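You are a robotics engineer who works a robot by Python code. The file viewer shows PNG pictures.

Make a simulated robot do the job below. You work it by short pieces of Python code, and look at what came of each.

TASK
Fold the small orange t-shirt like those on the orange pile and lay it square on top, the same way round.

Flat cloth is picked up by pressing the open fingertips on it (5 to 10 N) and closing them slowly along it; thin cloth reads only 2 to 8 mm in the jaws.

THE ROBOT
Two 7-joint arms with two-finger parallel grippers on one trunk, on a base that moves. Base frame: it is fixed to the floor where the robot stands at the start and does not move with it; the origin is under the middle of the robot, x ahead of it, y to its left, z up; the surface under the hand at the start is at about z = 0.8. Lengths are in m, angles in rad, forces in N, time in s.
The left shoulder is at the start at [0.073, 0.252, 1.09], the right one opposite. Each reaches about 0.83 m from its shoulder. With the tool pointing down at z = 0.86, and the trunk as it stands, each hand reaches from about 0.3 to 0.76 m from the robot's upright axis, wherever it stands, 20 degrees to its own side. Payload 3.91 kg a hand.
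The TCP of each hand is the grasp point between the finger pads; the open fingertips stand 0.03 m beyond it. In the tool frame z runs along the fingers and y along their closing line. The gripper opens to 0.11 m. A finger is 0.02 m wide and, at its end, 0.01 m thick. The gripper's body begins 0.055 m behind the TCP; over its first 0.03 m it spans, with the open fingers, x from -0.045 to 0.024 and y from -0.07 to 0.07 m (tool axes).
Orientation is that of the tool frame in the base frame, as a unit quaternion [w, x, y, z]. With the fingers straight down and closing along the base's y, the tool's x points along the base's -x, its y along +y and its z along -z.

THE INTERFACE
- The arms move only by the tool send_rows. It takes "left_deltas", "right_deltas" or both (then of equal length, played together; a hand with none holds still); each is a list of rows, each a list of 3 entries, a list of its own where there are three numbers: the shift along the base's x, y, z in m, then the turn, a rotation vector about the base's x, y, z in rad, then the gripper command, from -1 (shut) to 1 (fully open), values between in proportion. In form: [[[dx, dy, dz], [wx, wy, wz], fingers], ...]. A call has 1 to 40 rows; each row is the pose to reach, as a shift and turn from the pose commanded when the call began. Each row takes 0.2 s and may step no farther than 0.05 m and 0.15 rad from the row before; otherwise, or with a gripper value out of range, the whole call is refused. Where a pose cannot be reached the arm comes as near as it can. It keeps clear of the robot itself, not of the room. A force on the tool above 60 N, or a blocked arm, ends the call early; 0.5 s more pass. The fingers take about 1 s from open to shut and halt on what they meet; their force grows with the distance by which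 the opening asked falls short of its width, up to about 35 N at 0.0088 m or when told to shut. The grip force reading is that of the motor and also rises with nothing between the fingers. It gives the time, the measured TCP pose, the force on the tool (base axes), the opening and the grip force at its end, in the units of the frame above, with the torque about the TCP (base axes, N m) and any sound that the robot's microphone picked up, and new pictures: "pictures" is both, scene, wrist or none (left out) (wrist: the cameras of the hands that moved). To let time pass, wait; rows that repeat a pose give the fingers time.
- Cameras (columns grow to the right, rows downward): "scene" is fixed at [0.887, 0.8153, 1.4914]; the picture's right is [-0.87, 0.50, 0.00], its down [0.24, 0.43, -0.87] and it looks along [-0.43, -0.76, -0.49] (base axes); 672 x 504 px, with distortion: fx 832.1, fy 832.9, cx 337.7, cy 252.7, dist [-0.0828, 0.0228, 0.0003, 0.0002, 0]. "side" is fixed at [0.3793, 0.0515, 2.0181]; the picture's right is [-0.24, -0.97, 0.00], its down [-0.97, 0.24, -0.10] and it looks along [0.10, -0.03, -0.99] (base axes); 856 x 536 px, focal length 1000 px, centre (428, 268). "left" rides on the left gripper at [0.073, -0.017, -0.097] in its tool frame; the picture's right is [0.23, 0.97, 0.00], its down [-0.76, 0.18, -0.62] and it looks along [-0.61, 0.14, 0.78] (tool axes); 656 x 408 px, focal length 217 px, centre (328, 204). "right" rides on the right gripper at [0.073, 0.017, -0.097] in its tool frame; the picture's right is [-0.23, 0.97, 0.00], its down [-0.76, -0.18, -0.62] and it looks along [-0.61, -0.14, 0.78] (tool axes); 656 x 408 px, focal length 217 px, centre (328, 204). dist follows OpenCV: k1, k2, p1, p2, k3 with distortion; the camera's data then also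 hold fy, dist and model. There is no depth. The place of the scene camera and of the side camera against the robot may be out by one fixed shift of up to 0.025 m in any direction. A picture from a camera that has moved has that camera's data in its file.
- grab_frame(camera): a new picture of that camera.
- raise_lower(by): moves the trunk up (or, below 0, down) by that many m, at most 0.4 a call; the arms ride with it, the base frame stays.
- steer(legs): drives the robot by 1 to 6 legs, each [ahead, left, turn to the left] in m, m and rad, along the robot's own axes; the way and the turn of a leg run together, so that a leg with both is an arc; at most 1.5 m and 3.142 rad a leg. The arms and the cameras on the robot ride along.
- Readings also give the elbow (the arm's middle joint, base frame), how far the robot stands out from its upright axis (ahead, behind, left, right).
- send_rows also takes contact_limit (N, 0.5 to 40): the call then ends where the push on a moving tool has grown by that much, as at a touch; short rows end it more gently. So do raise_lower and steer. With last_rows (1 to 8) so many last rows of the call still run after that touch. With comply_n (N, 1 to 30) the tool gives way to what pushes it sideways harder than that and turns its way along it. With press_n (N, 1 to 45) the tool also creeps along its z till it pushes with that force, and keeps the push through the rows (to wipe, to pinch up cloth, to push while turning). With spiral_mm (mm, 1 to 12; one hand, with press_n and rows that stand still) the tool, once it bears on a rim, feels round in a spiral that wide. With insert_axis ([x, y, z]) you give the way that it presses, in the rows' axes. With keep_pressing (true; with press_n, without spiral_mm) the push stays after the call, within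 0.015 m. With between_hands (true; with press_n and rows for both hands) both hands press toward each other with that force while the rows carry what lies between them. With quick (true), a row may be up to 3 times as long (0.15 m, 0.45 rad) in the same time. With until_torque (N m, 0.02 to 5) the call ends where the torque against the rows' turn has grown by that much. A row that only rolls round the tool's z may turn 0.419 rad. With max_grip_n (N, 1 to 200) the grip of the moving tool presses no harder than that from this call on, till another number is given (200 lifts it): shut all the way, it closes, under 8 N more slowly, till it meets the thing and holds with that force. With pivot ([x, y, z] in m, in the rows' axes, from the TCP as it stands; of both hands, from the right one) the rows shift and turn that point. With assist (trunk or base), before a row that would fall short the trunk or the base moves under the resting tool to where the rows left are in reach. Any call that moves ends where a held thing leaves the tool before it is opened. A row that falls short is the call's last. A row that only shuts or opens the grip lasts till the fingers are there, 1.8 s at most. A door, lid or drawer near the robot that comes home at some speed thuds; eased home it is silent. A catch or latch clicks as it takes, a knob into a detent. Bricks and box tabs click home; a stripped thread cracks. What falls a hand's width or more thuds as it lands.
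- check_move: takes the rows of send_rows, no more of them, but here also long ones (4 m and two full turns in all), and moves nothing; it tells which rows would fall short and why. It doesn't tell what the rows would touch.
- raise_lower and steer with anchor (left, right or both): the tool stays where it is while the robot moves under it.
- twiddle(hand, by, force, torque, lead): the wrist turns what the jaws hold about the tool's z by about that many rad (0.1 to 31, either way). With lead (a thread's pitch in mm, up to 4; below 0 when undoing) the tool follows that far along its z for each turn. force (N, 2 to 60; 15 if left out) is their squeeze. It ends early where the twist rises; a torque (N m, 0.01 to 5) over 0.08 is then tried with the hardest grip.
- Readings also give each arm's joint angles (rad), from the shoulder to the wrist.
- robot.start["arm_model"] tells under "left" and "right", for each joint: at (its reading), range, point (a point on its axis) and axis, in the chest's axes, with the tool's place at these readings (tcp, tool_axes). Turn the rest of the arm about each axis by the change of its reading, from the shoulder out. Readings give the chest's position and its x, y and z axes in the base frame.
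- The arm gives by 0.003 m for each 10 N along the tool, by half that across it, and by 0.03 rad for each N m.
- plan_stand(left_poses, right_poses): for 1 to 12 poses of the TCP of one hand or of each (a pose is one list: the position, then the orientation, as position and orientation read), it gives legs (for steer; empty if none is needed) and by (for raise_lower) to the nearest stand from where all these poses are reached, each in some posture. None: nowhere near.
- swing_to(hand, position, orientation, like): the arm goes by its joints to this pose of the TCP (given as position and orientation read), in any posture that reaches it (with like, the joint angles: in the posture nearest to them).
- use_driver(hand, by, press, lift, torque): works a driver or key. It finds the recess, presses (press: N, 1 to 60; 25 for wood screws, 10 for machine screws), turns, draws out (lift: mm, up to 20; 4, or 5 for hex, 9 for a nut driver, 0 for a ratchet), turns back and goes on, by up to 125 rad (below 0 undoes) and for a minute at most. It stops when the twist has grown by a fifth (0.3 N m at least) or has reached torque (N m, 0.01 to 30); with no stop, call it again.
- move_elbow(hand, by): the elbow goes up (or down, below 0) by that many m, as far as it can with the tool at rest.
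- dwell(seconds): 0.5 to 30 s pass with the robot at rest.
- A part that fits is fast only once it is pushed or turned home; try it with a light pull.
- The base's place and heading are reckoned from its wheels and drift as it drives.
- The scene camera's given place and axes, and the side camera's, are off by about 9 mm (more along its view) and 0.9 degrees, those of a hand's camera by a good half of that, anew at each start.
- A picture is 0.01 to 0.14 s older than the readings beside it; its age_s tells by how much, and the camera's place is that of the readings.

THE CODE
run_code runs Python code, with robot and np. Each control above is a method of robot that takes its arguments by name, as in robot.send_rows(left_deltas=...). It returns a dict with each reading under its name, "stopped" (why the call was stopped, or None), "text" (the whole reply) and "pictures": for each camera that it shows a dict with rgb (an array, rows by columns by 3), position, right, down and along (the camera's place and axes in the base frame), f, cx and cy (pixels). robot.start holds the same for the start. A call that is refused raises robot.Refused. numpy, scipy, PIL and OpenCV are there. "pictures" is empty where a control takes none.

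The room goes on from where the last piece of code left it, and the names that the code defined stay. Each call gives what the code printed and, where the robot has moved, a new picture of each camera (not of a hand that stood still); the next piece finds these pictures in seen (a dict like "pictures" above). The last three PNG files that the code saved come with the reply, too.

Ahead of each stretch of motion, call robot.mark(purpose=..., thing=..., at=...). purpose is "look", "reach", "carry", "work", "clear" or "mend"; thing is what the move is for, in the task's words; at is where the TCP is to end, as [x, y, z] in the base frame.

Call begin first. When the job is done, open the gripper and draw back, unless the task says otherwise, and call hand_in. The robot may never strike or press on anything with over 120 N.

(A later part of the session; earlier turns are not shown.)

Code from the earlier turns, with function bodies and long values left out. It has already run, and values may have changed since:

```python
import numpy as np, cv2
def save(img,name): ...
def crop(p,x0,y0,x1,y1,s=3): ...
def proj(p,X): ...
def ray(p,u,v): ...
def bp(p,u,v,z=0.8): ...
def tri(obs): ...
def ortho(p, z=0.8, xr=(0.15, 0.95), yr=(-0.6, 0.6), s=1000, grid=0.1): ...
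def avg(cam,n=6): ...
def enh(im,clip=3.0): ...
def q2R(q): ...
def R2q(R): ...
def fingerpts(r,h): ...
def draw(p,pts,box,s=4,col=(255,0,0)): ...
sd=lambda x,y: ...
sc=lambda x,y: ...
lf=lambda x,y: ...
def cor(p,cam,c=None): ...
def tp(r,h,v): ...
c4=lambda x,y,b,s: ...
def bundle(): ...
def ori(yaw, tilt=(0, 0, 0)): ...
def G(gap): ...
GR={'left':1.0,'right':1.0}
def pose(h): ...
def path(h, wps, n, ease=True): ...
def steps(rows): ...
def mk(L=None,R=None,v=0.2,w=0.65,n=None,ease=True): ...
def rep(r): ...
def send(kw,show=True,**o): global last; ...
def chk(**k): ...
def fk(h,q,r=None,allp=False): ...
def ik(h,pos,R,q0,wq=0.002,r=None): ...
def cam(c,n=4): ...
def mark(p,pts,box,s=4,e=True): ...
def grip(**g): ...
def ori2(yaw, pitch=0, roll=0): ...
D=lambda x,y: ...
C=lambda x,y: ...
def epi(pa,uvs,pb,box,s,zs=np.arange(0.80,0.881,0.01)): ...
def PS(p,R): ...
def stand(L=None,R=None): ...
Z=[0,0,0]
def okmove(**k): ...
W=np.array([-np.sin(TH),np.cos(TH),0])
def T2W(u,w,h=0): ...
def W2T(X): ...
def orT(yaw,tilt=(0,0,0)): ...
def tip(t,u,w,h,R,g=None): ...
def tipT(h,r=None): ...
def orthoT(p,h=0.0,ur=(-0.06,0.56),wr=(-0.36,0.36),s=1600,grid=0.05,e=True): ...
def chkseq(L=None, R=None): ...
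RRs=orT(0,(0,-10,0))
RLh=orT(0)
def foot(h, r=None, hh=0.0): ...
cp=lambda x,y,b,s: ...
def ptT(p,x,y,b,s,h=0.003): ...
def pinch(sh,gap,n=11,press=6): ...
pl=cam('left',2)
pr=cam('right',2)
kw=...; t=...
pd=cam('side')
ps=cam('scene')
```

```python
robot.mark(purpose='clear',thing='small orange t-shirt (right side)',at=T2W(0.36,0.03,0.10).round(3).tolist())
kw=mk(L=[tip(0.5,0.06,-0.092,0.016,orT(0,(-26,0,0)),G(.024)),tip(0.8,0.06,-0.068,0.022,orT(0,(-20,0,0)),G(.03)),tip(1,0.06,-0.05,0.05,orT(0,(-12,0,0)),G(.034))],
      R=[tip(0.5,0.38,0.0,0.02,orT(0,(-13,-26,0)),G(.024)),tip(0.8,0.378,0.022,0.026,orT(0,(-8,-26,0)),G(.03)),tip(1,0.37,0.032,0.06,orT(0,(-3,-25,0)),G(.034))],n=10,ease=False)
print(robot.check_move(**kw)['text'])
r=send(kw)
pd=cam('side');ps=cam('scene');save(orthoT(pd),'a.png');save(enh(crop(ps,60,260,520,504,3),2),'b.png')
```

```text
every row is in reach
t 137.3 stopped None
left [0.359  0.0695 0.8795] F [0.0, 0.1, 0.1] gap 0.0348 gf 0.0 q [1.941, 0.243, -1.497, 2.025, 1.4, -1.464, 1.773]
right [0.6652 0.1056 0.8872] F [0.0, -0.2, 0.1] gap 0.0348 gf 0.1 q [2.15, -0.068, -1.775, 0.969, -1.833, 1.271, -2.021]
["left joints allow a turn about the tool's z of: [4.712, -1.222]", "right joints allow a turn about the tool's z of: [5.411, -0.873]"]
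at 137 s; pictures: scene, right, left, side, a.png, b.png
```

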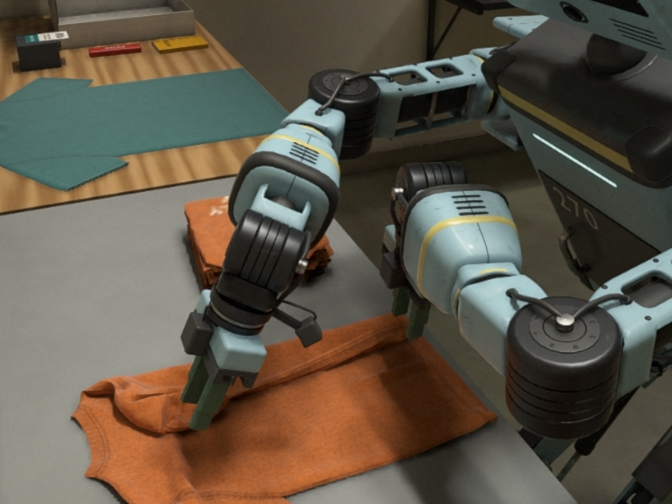

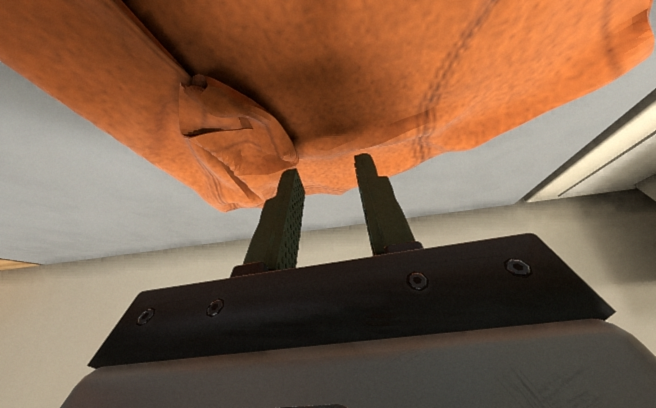

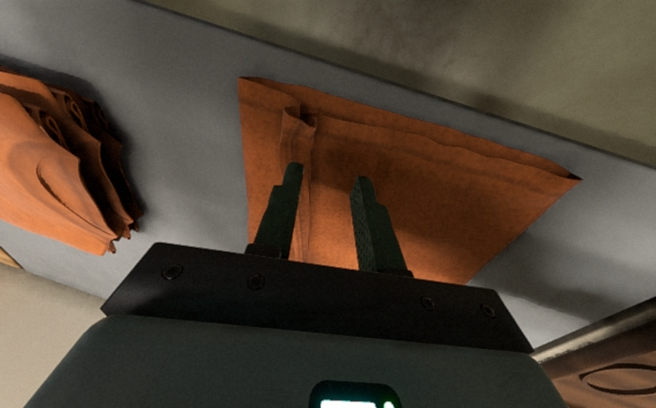

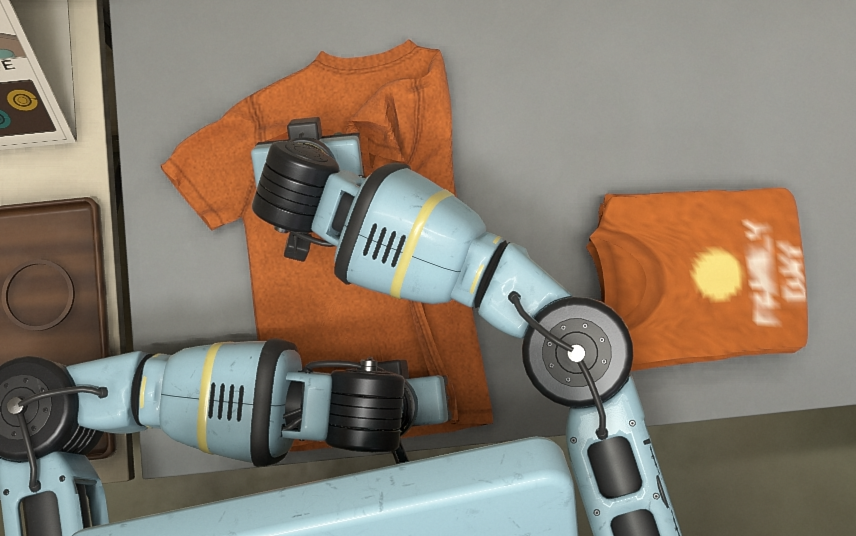

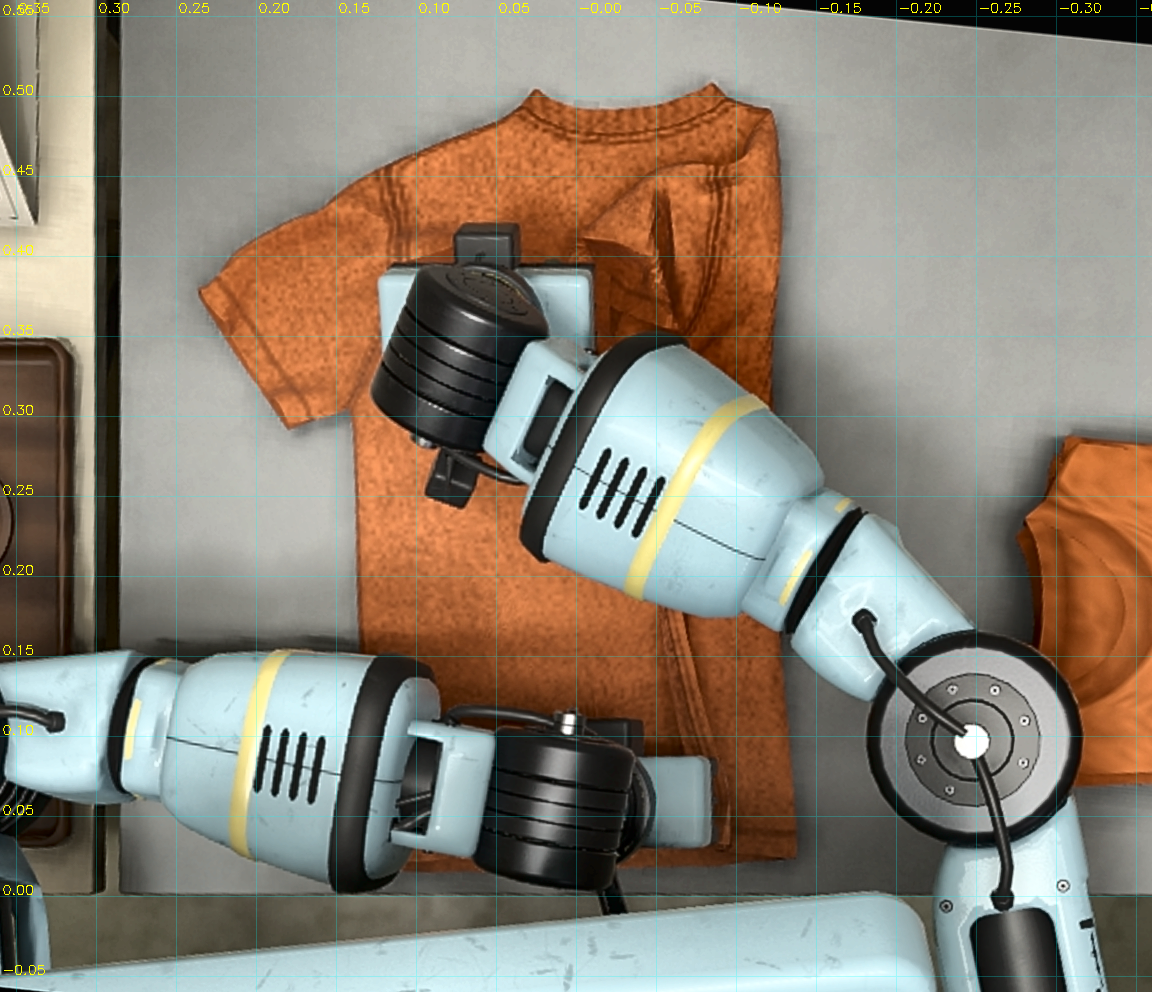

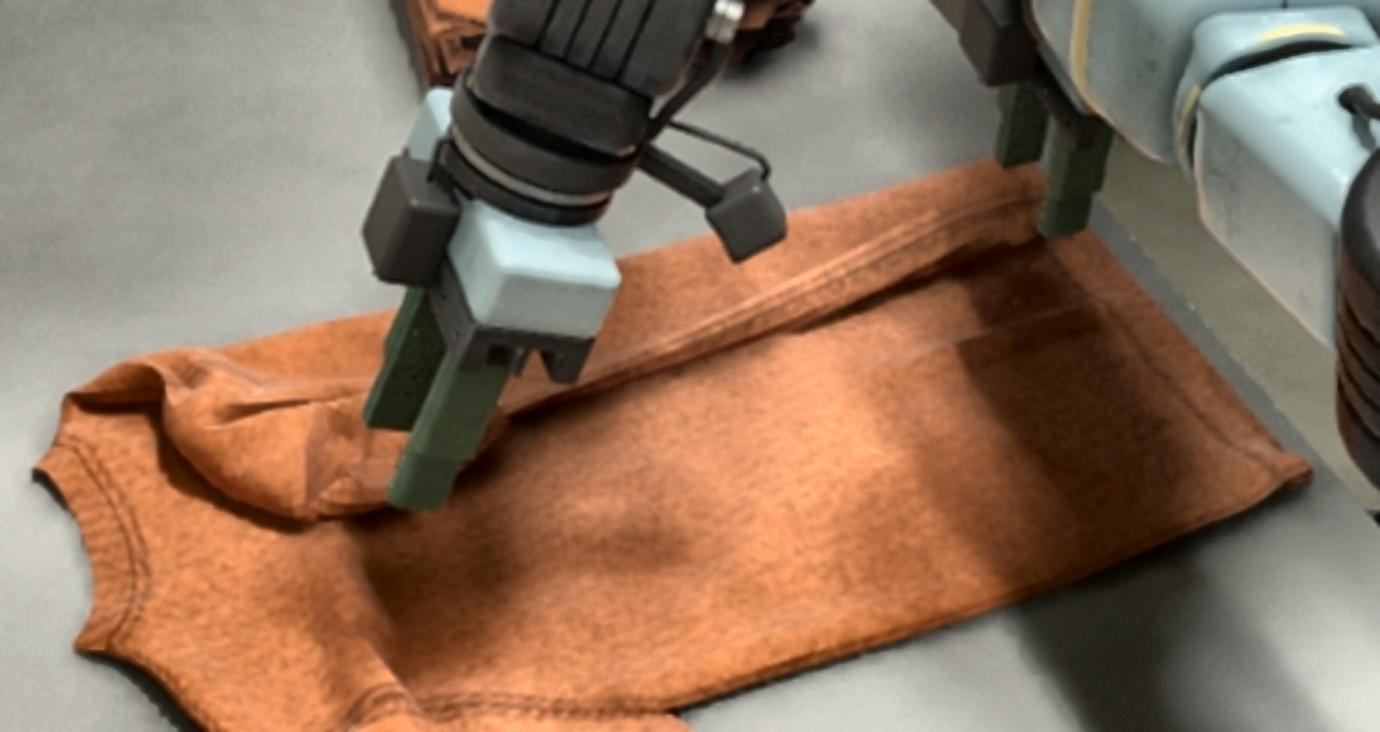

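```python
RLs=orT(0,(0,-10,0));RRh=orT(0)
t,kw=okmove(L=[tip(0.35,0.13,0.18,0.11,orT(0)),tip(0.7,0.29,0.25,0.10,orT(0,(0,-7,0))),tip(1,0.368,0.21,0.04,RLs,G(.034))],
            R=[tip(0.35,0.27,-0.04,0.11,orT(0,(0,-12,0))),tip(0.7,0.11,0.0,0.10,orT(0)),tip(1,0.052,0.105,0.035,RRh,G(.034))],v=0.2)
print(t)
if 'every row' in t:
    robot.mark(purpose='reach',thing='small orange t-shirt (left sleeve end and left hem corner)',at=T2W(0.368,0.21,0.032).round(3).tolist())
    r=send(kw)
pd=cam('side');ps=cam('scene');pl=cam('left');pr=cam('right')
save(orthoT(pd,ur=(0.12,0.53),wr=(-0.18,0.2),s=2800,grid=0.02),'a.png');save(enh(crop(ps,60,300,340,504,5),2),'b.png')
save(np.hstack([mark(pl,foot('left'),(230,60,430,260),4),mark(pr,foot('right'),(230,60,430,260),4)]),'c.png')
```

```text
every row is in reach
t 141.6 stopped None
left [0.6935 0.2794 0.8695] F [0.2, 0.0, -0.1] gap 0.0348 gf 0.1 q [1.988, 0.471, -1.459, 1.15, 1.347, -1.449, 0.677]
right [0.3715 0.2175 0.8636] F [-0.3, -0.2, 0.0] gap 0.0348 gf 0.0 q [2.154, -0.077, -1.719, 1.733, -1.545, 1.414, -1.335]
["left joints allow a turn about the tool's z of: [3.665, -2.269]", "right joints allow a turn about the tool's z of: [4.363, -1.571]"]
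at 142 s; pictures: scene, right, left, side, a.png, b.png, c.png
```

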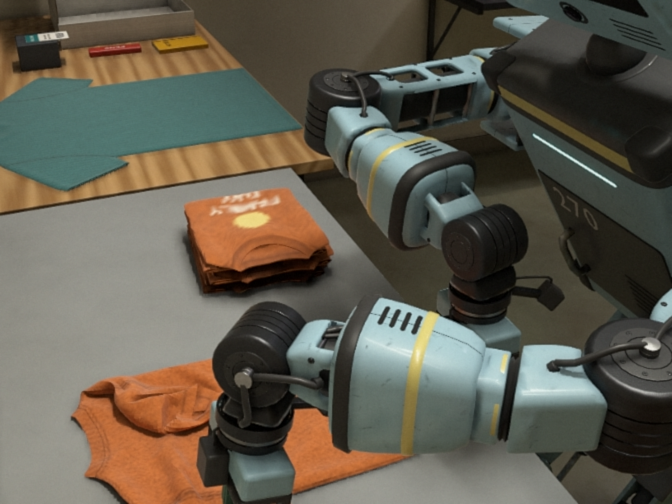

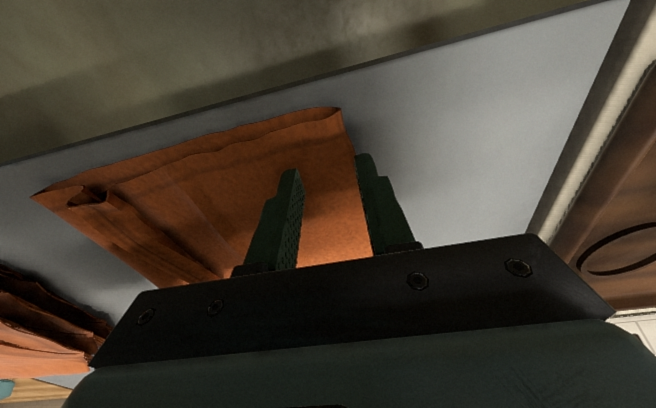

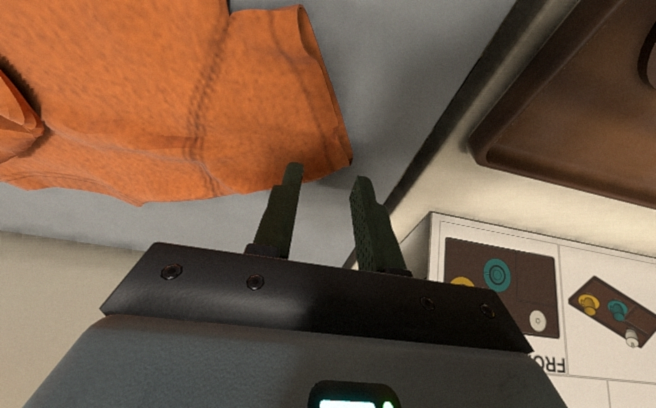

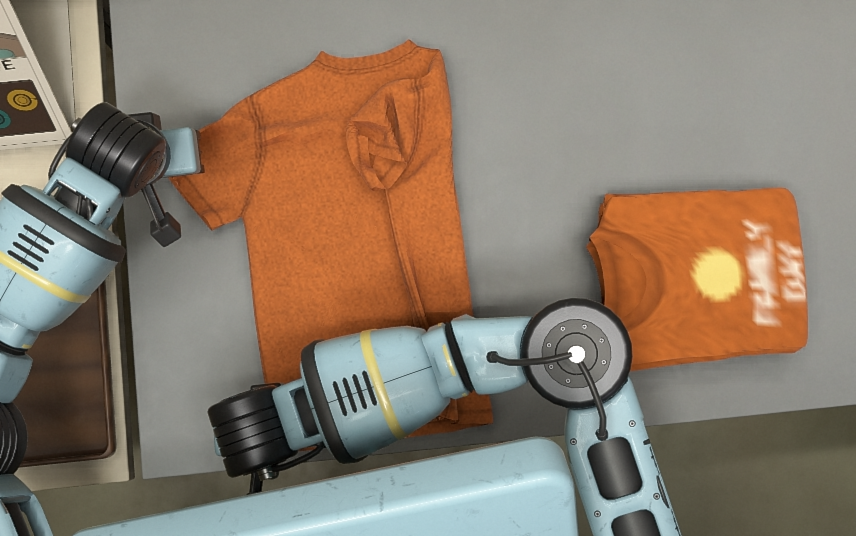

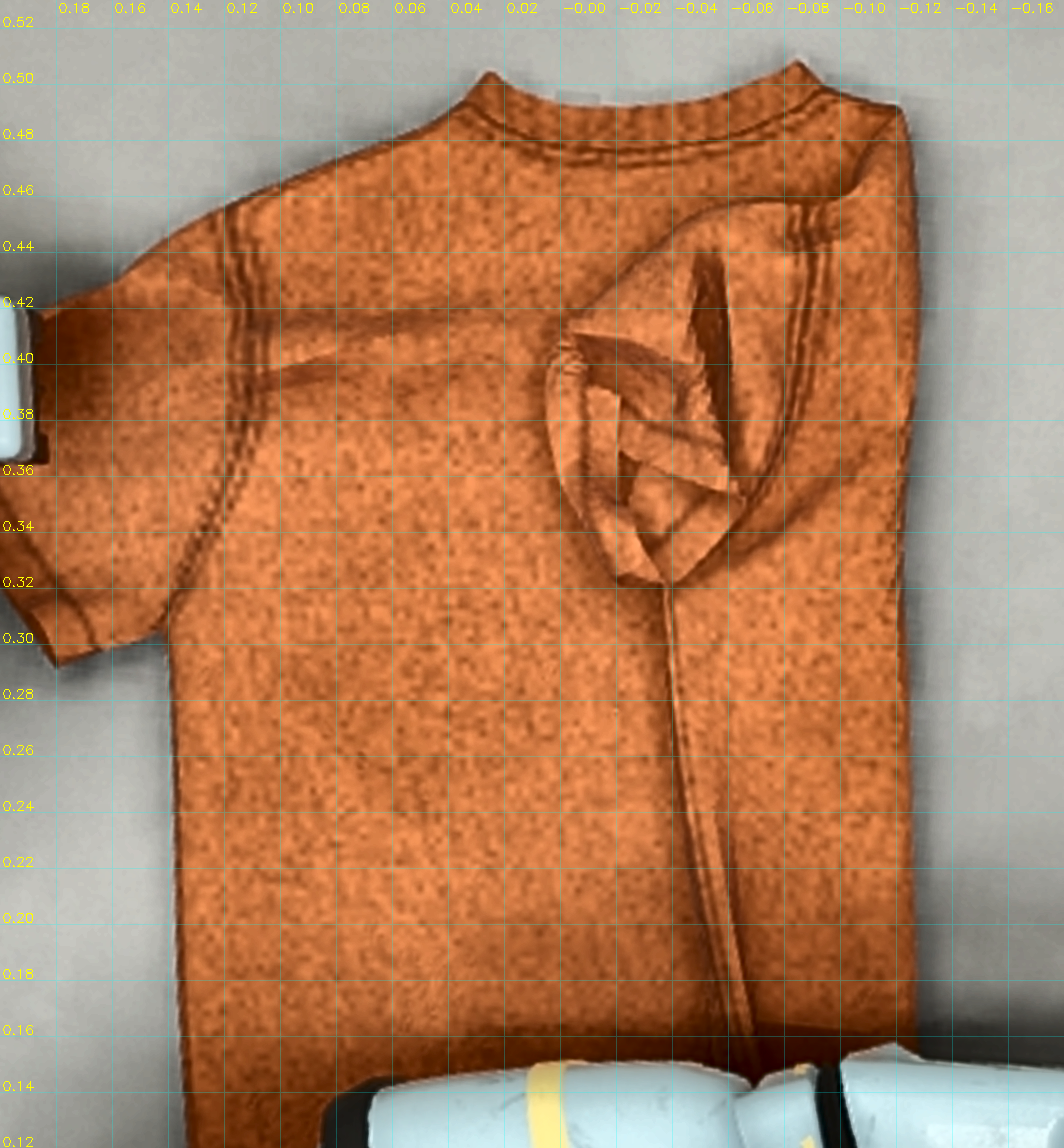

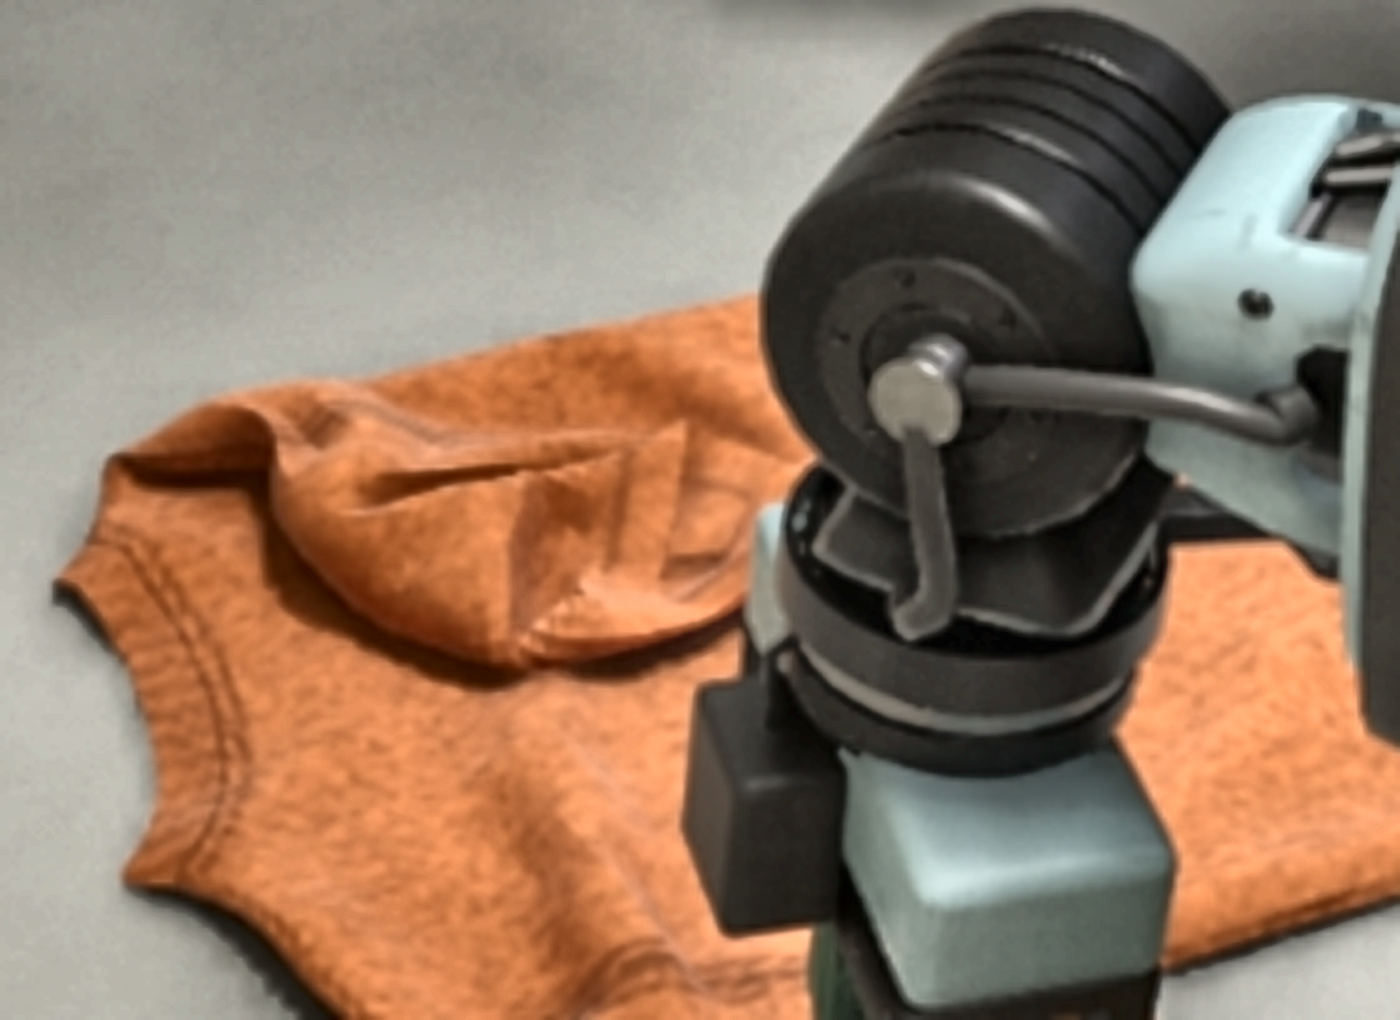

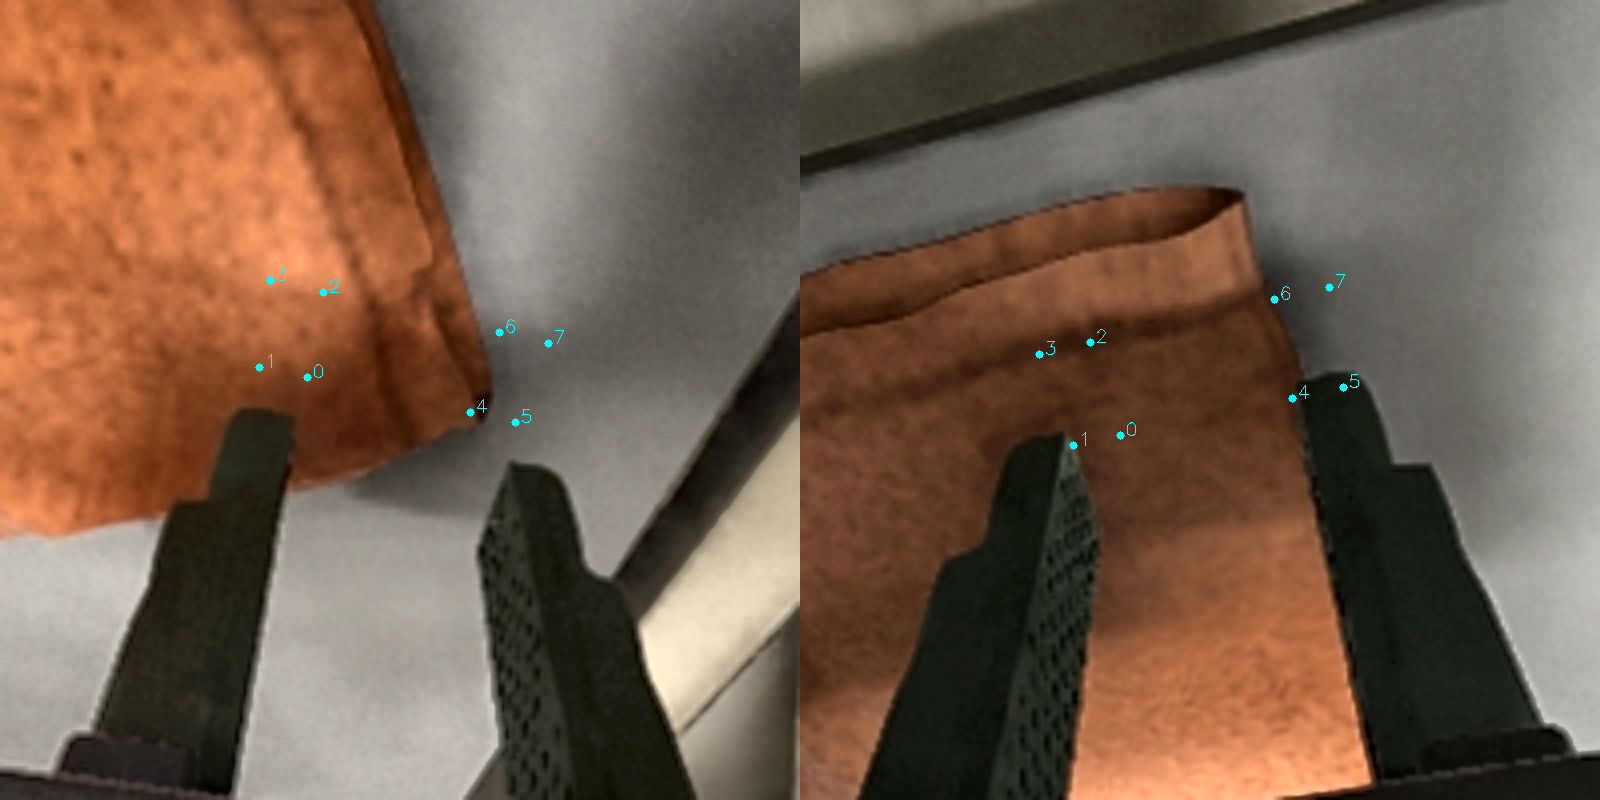

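```python
def fromO(x,y,ur,wr,s,p,h=0.0): return proj(p,T2W(ur[1]-y/s,wr[1]-x/s,h))
oo=lambda x,y: fromO(x,y,(0.12,0.53),(-0.18,0.2),2800,pd)
ss=lambda x,y: cp(x,y,(60,300),5)
for k,(a,b) in {'hemfold':((738,492),(685,422)),'tip':((566,335),(515,655)),'ridge end':((700,255),(355,505)),'shseam':((805,205),(275,420)),'colR':((797,62),(53,585)),'colL':((490,72),(124,880)),'shcorner':((900,107),(112,460))}.items():
    X,e=tri([(pd,*oo(*a)),(ps,*ss(*b))]);print(k,W2T(X).round(3),e)
for x,y in[(490,395),(478,425),(445,240),(375,5),(400,455),(300,490)]: print('L',ptT(pl,x,y,(230,60),4,0.005))
for x,y in[(443,192),(462,285),(500,370),(575,780)]: print('R',ptT(pr,x,y,(230,60),4,0.005))
print(tipT('left'),tipT('right'))
save(enh(crop(pr,10,100,360,300,4),3),'a.png')
```

```text
hemfold [ 0.35  -0.063  0.019] [array([ 0. , -0.1]), array([0.1, 0. ])]
tip [ 0.408 -0.003  0.01 ] [array([ 0., -0.]), array([0., 0.])]
ridge end [ 0.434 -0.051  0.026] [array([ 0.3, -2. ]), array([1.9, 0.3])]
shseam [ 0.448 -0.087  0.031] [array([ 0.1, -0.9]), array([0.9, 0.1])]
colR [ 0.51  -0.085 -0.003] [array([ 0.1, -0.7]), array([0.7, 0.1])]
colL [ 0.506  0.025 -0.004] [array([ 0.1, -0.4]), array([0.4, 0.1])]
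shcorner [ 0.49  -0.121  0.004] [array([-0.,  0.]), array([-0., -0.])]
L [0.3689 0.2284 0.005 ]
L [0.3767 0.2283 0.005 ]
L [0.34   0.2111 0.005 ]
L [0.3086 0.1919 0.005 ]
L [0.3886 0.2145 0.005 ]
L [0.4043 0.1952 0.005 ]
R [0.0212 0.1209 0.005 ]
R [0.0369 0.1211 0.005 ]
R [0.054 0.125 0.005]
R [0.1756 0.126  0.005 ]
[0.3678 0.2097 0.0399] [0.0519 0.1054 0.0336]
at 142 s; pictures: a.png
```

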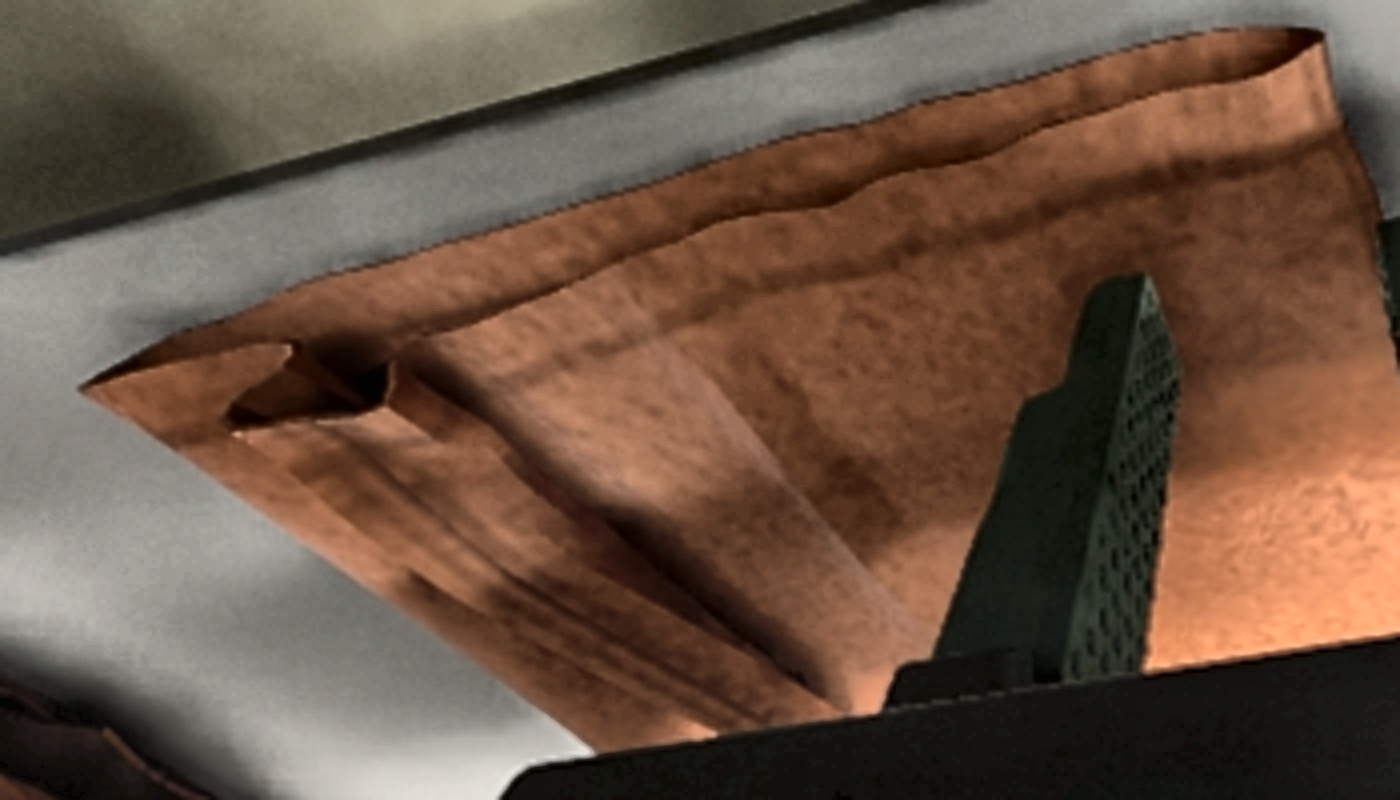

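```python
r=send(mk(L=[tip(1,0.366,0.204,0.005,RLs,G(.033))],R=[tip(1,0.052,0.102,0.005,RRh,G(.031))],v=0.07),show=False)
r=send({h+'_deltas':[[Z,Z,GR[h]]]*3 for h in('left','right')},press_n=6)
print(tipT('left'),tipT('right'))
pl=cam('left',2);pr=cam('right',2)
a=np.hstack([enh(crop(pl,230,90,430,260,4),2),enh(crop(pr,230,90,430,260,4),2)])
r=pinch({'left':-0.008*W,'right':-0.008*W},{'left':0.033,'right':0.031},n=8)
print(tipT('left'),tipT('right'))
pl=cam('left',2);pr=cam('right',2);pd=cam('side')
save(np.vstack([a,np.hstack([enh(crop(pl,230,90,430,260,4),2),enh(crop(pr,230,90,430,260,4),2)])]),'a.png')
save(orthoT(pd),'b.png')
```

```text
t 144.0 stopped None
left [0.6921 0.2736 0.8309] F [0.0, 1.2, 5.9] gap 0.0335 gf 0.0 q [1.941, 0.457, -1.499, 1.136, 1.325, -1.368, 0.684]
right [0.3703 0.2142 0.8321] F [-0.1, -0.5, 6.4] gap 0.0307 gf 0.1 q [2.107, -0.077, -1.772, 1.728, -1.602, 1.374, -1.33]
["left joints allow a turn about the tool's z of: [3.665, -2.269]", "right joints allow a turn about the tool's z of: [4.363, -1.571]"]
[0.3675 0.2037 0.0014] [0.0512 0.1019 0.0021]
t 146.1 stopped None
left [0.691  0.2662 0.8309] F [0.8, 1.3, 5.4] gap 0.0035 gf 12.6 q [1.941, 0.442, -1.499, 1.134, 1.316, -1.374, 0.7]
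right [0.3698 0.2069 0.8324] F [0.2, 1.7, 6.8] gap 0.0032 gf 13.7 q [2.108, -0.052, -1.773, 1.761, -1.613, 1.367, -1.323]
["left joints allow a turn about the tool's z of: [3.665, -2.269]", "right joints allow a turn about the tool's z of: [4.538, -1.571]"]
[0.3675 0.1964 0.0014] [0.0519 0.0948 0.0024]
at 146 s; pictures: scene, right, left, side, a.png, b.png
```

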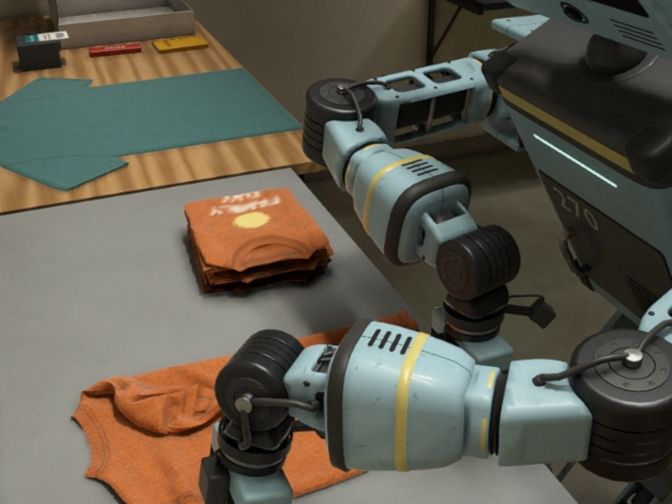

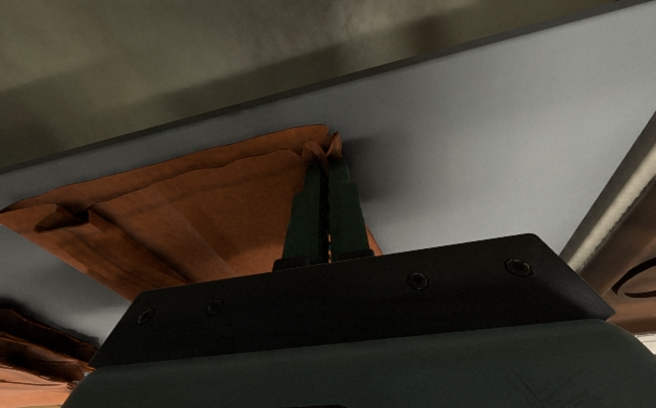

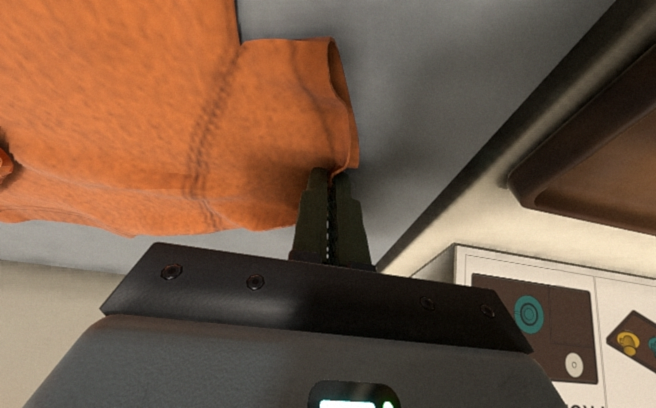

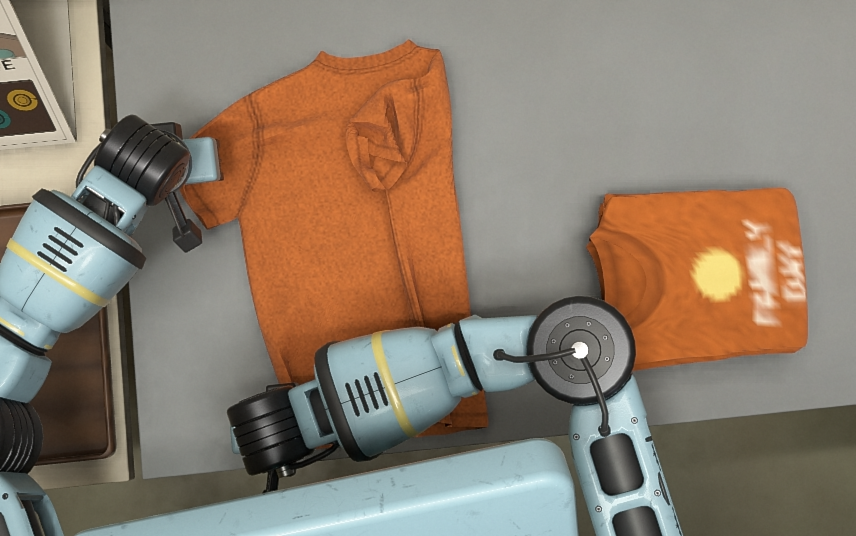

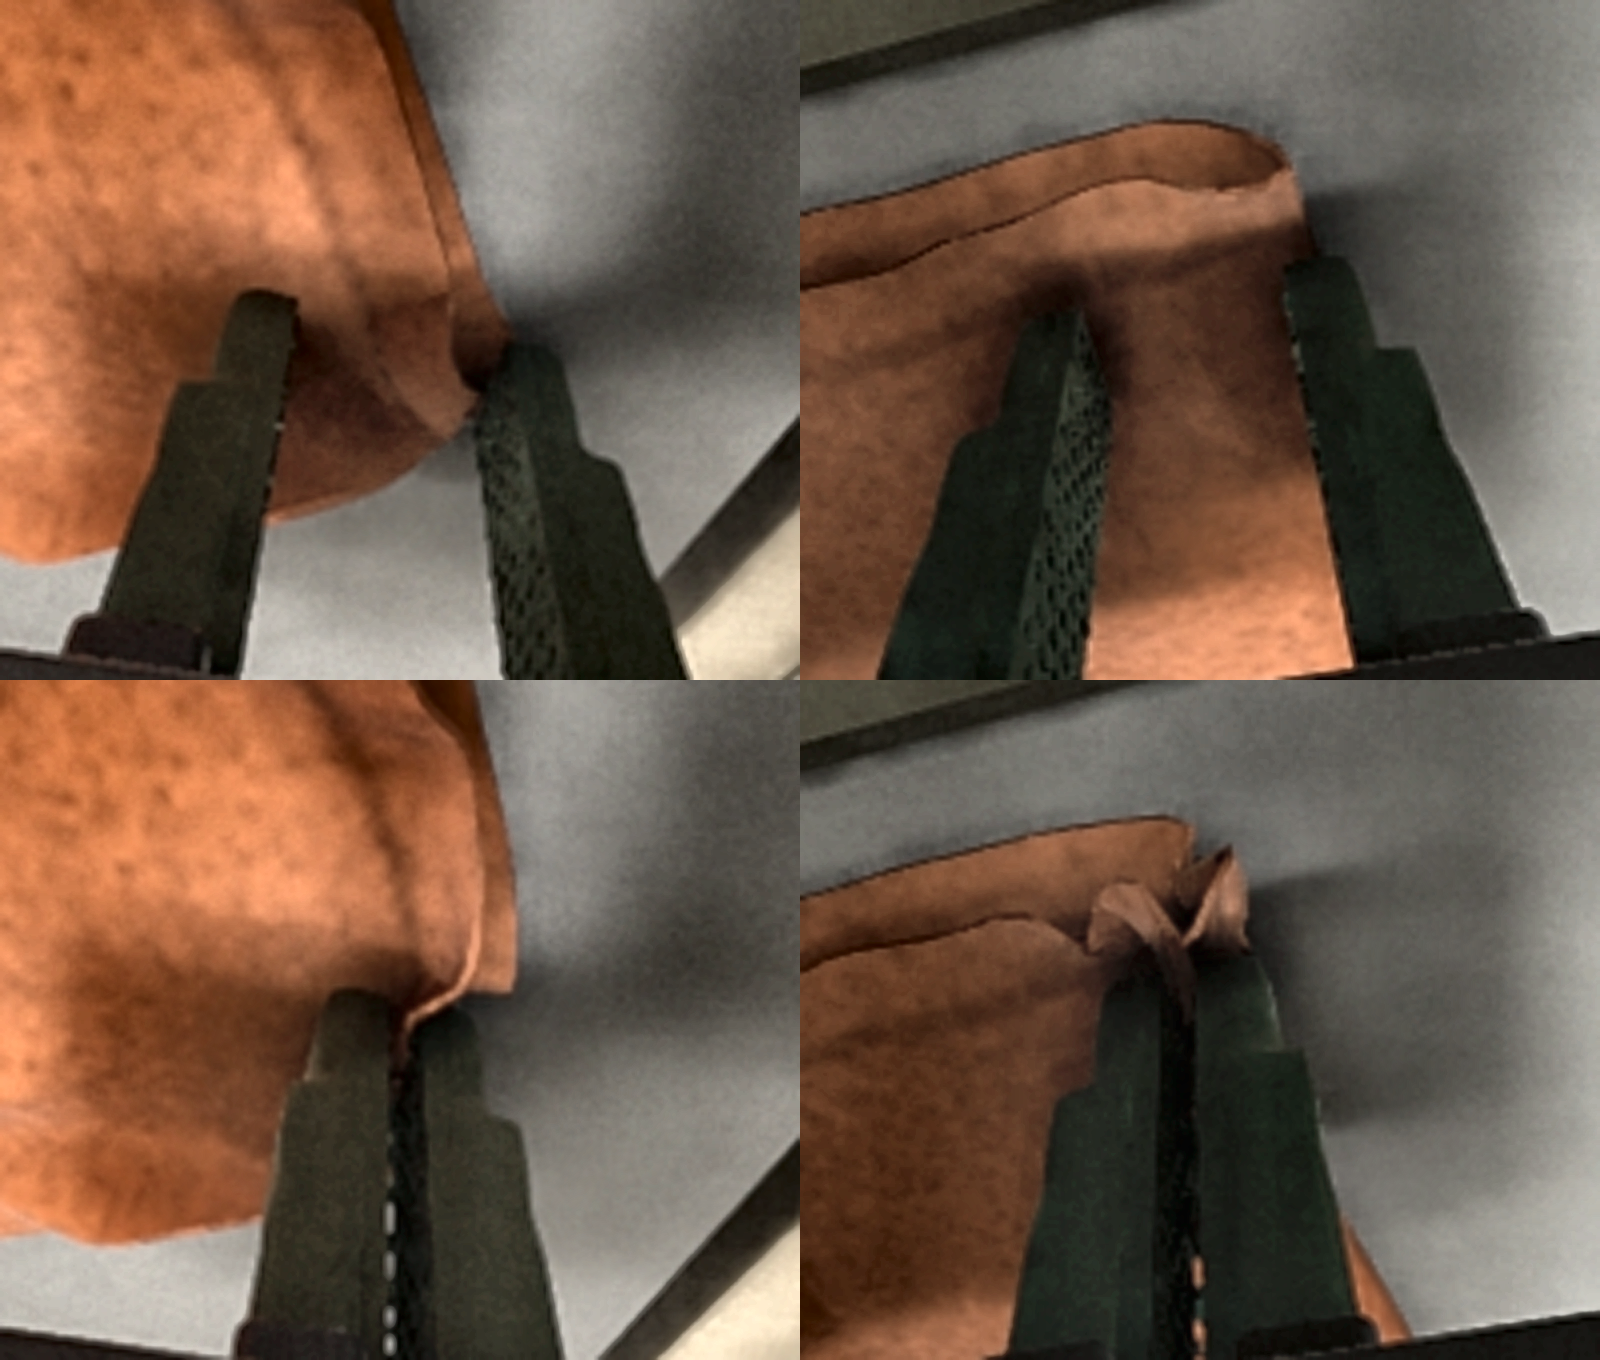

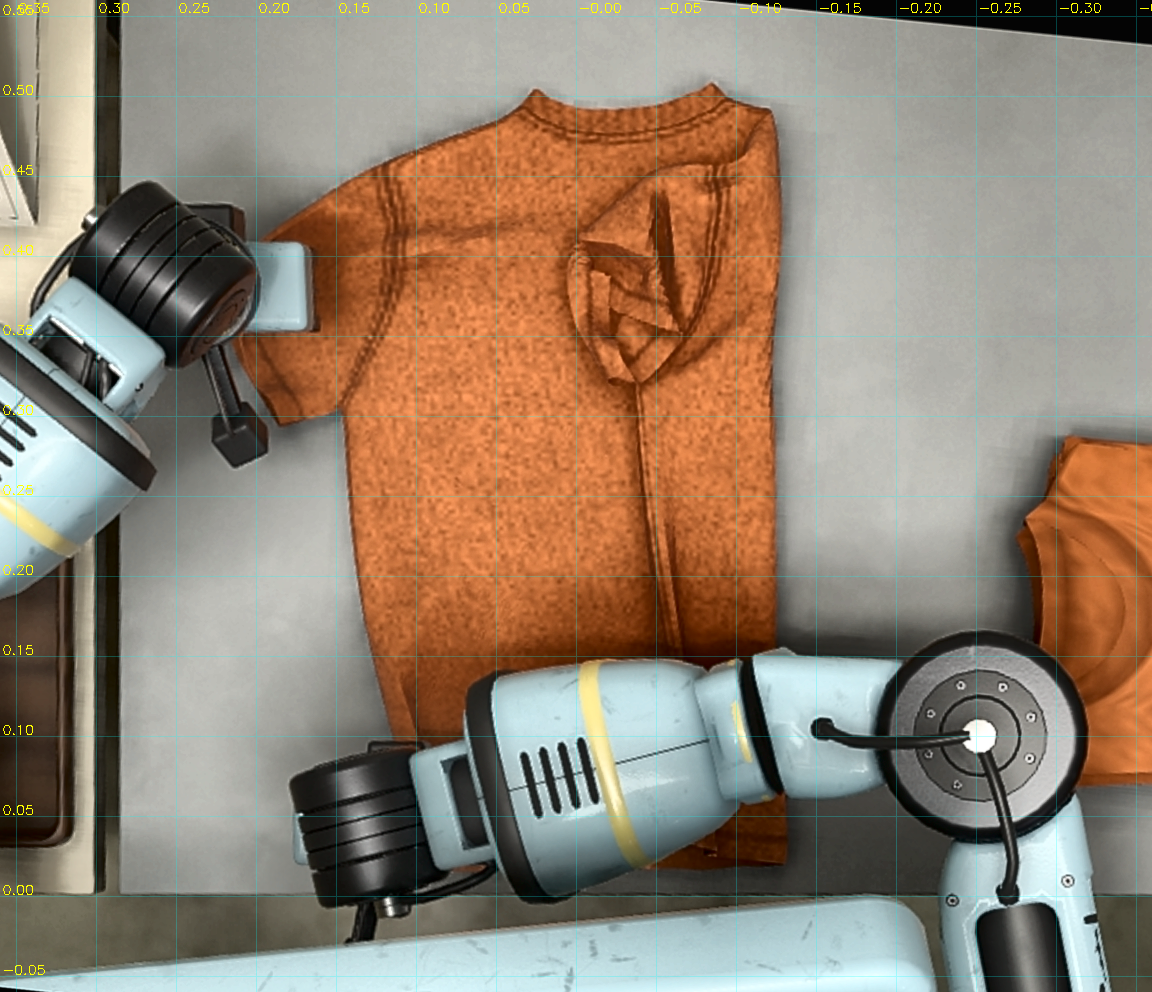

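```python
t,kw=okmove(R=[tip(0.25,0.052,0.087,0.023,orT(0,(3,0,0))),tip(0.5,0.052,0.064,0.036,orT(0,(8,0,0))),tip(0.75,0.052,0.04,0.027,orT(0,(14,0,0))),tip(1,0.052,0.026,0.012,orT(0,(16,0,0)))],
 L=[tip(0.25,0.368,0.161,0.07,orT(0,(0,-15,0))),tip(0.5,0.37,0.078,0.114,orT(0,(2,-21,0))),tip(0.75,0.373,-0.005,0.08,orT(0,(4,-26,0))),tip(1,0.375,-0.054,0.028,orT(0,(5,-29,0)))],n=20)
print(t)
if 'every row' in t:
    robot.mark(purpose='work',thing='small orange t-shirt (fold the left side in)',at=T2W(0.36,-0.05,0.055).round(3).tolist())
    r=send(kw)
pd=cam('side');ps=cam('scene');save(orthoT(pd),'a.png');save(enh(crop(ps,60,260,520,504,3),2),'b.png')
```

```text
every row is in reach
t 150.6 stopped None
left [0.6561 0.0151 0.8505] F [0.2, 0.4, 0.1] gap 0.0032 gf 13.3 q [1.974, -0.147, -1.595, 0.876, 0.993, -1.311, 1.103]
right [0.36   0.1296 0.8385] F [0.0, 0.4, 2.1] gap 0.0032 gf 13.6 q [2.049, 0.349, -1.737, 2.108, -1.761, 1.171, -1.351]
["left joints allow a turn about the tool's z of: [4.189, -2.269]", "right joints allow a turn about the tool's z of: [4.712, -1.571]"]
at 151 s; pictures: scene, right, left, side, a.png, b.png
```

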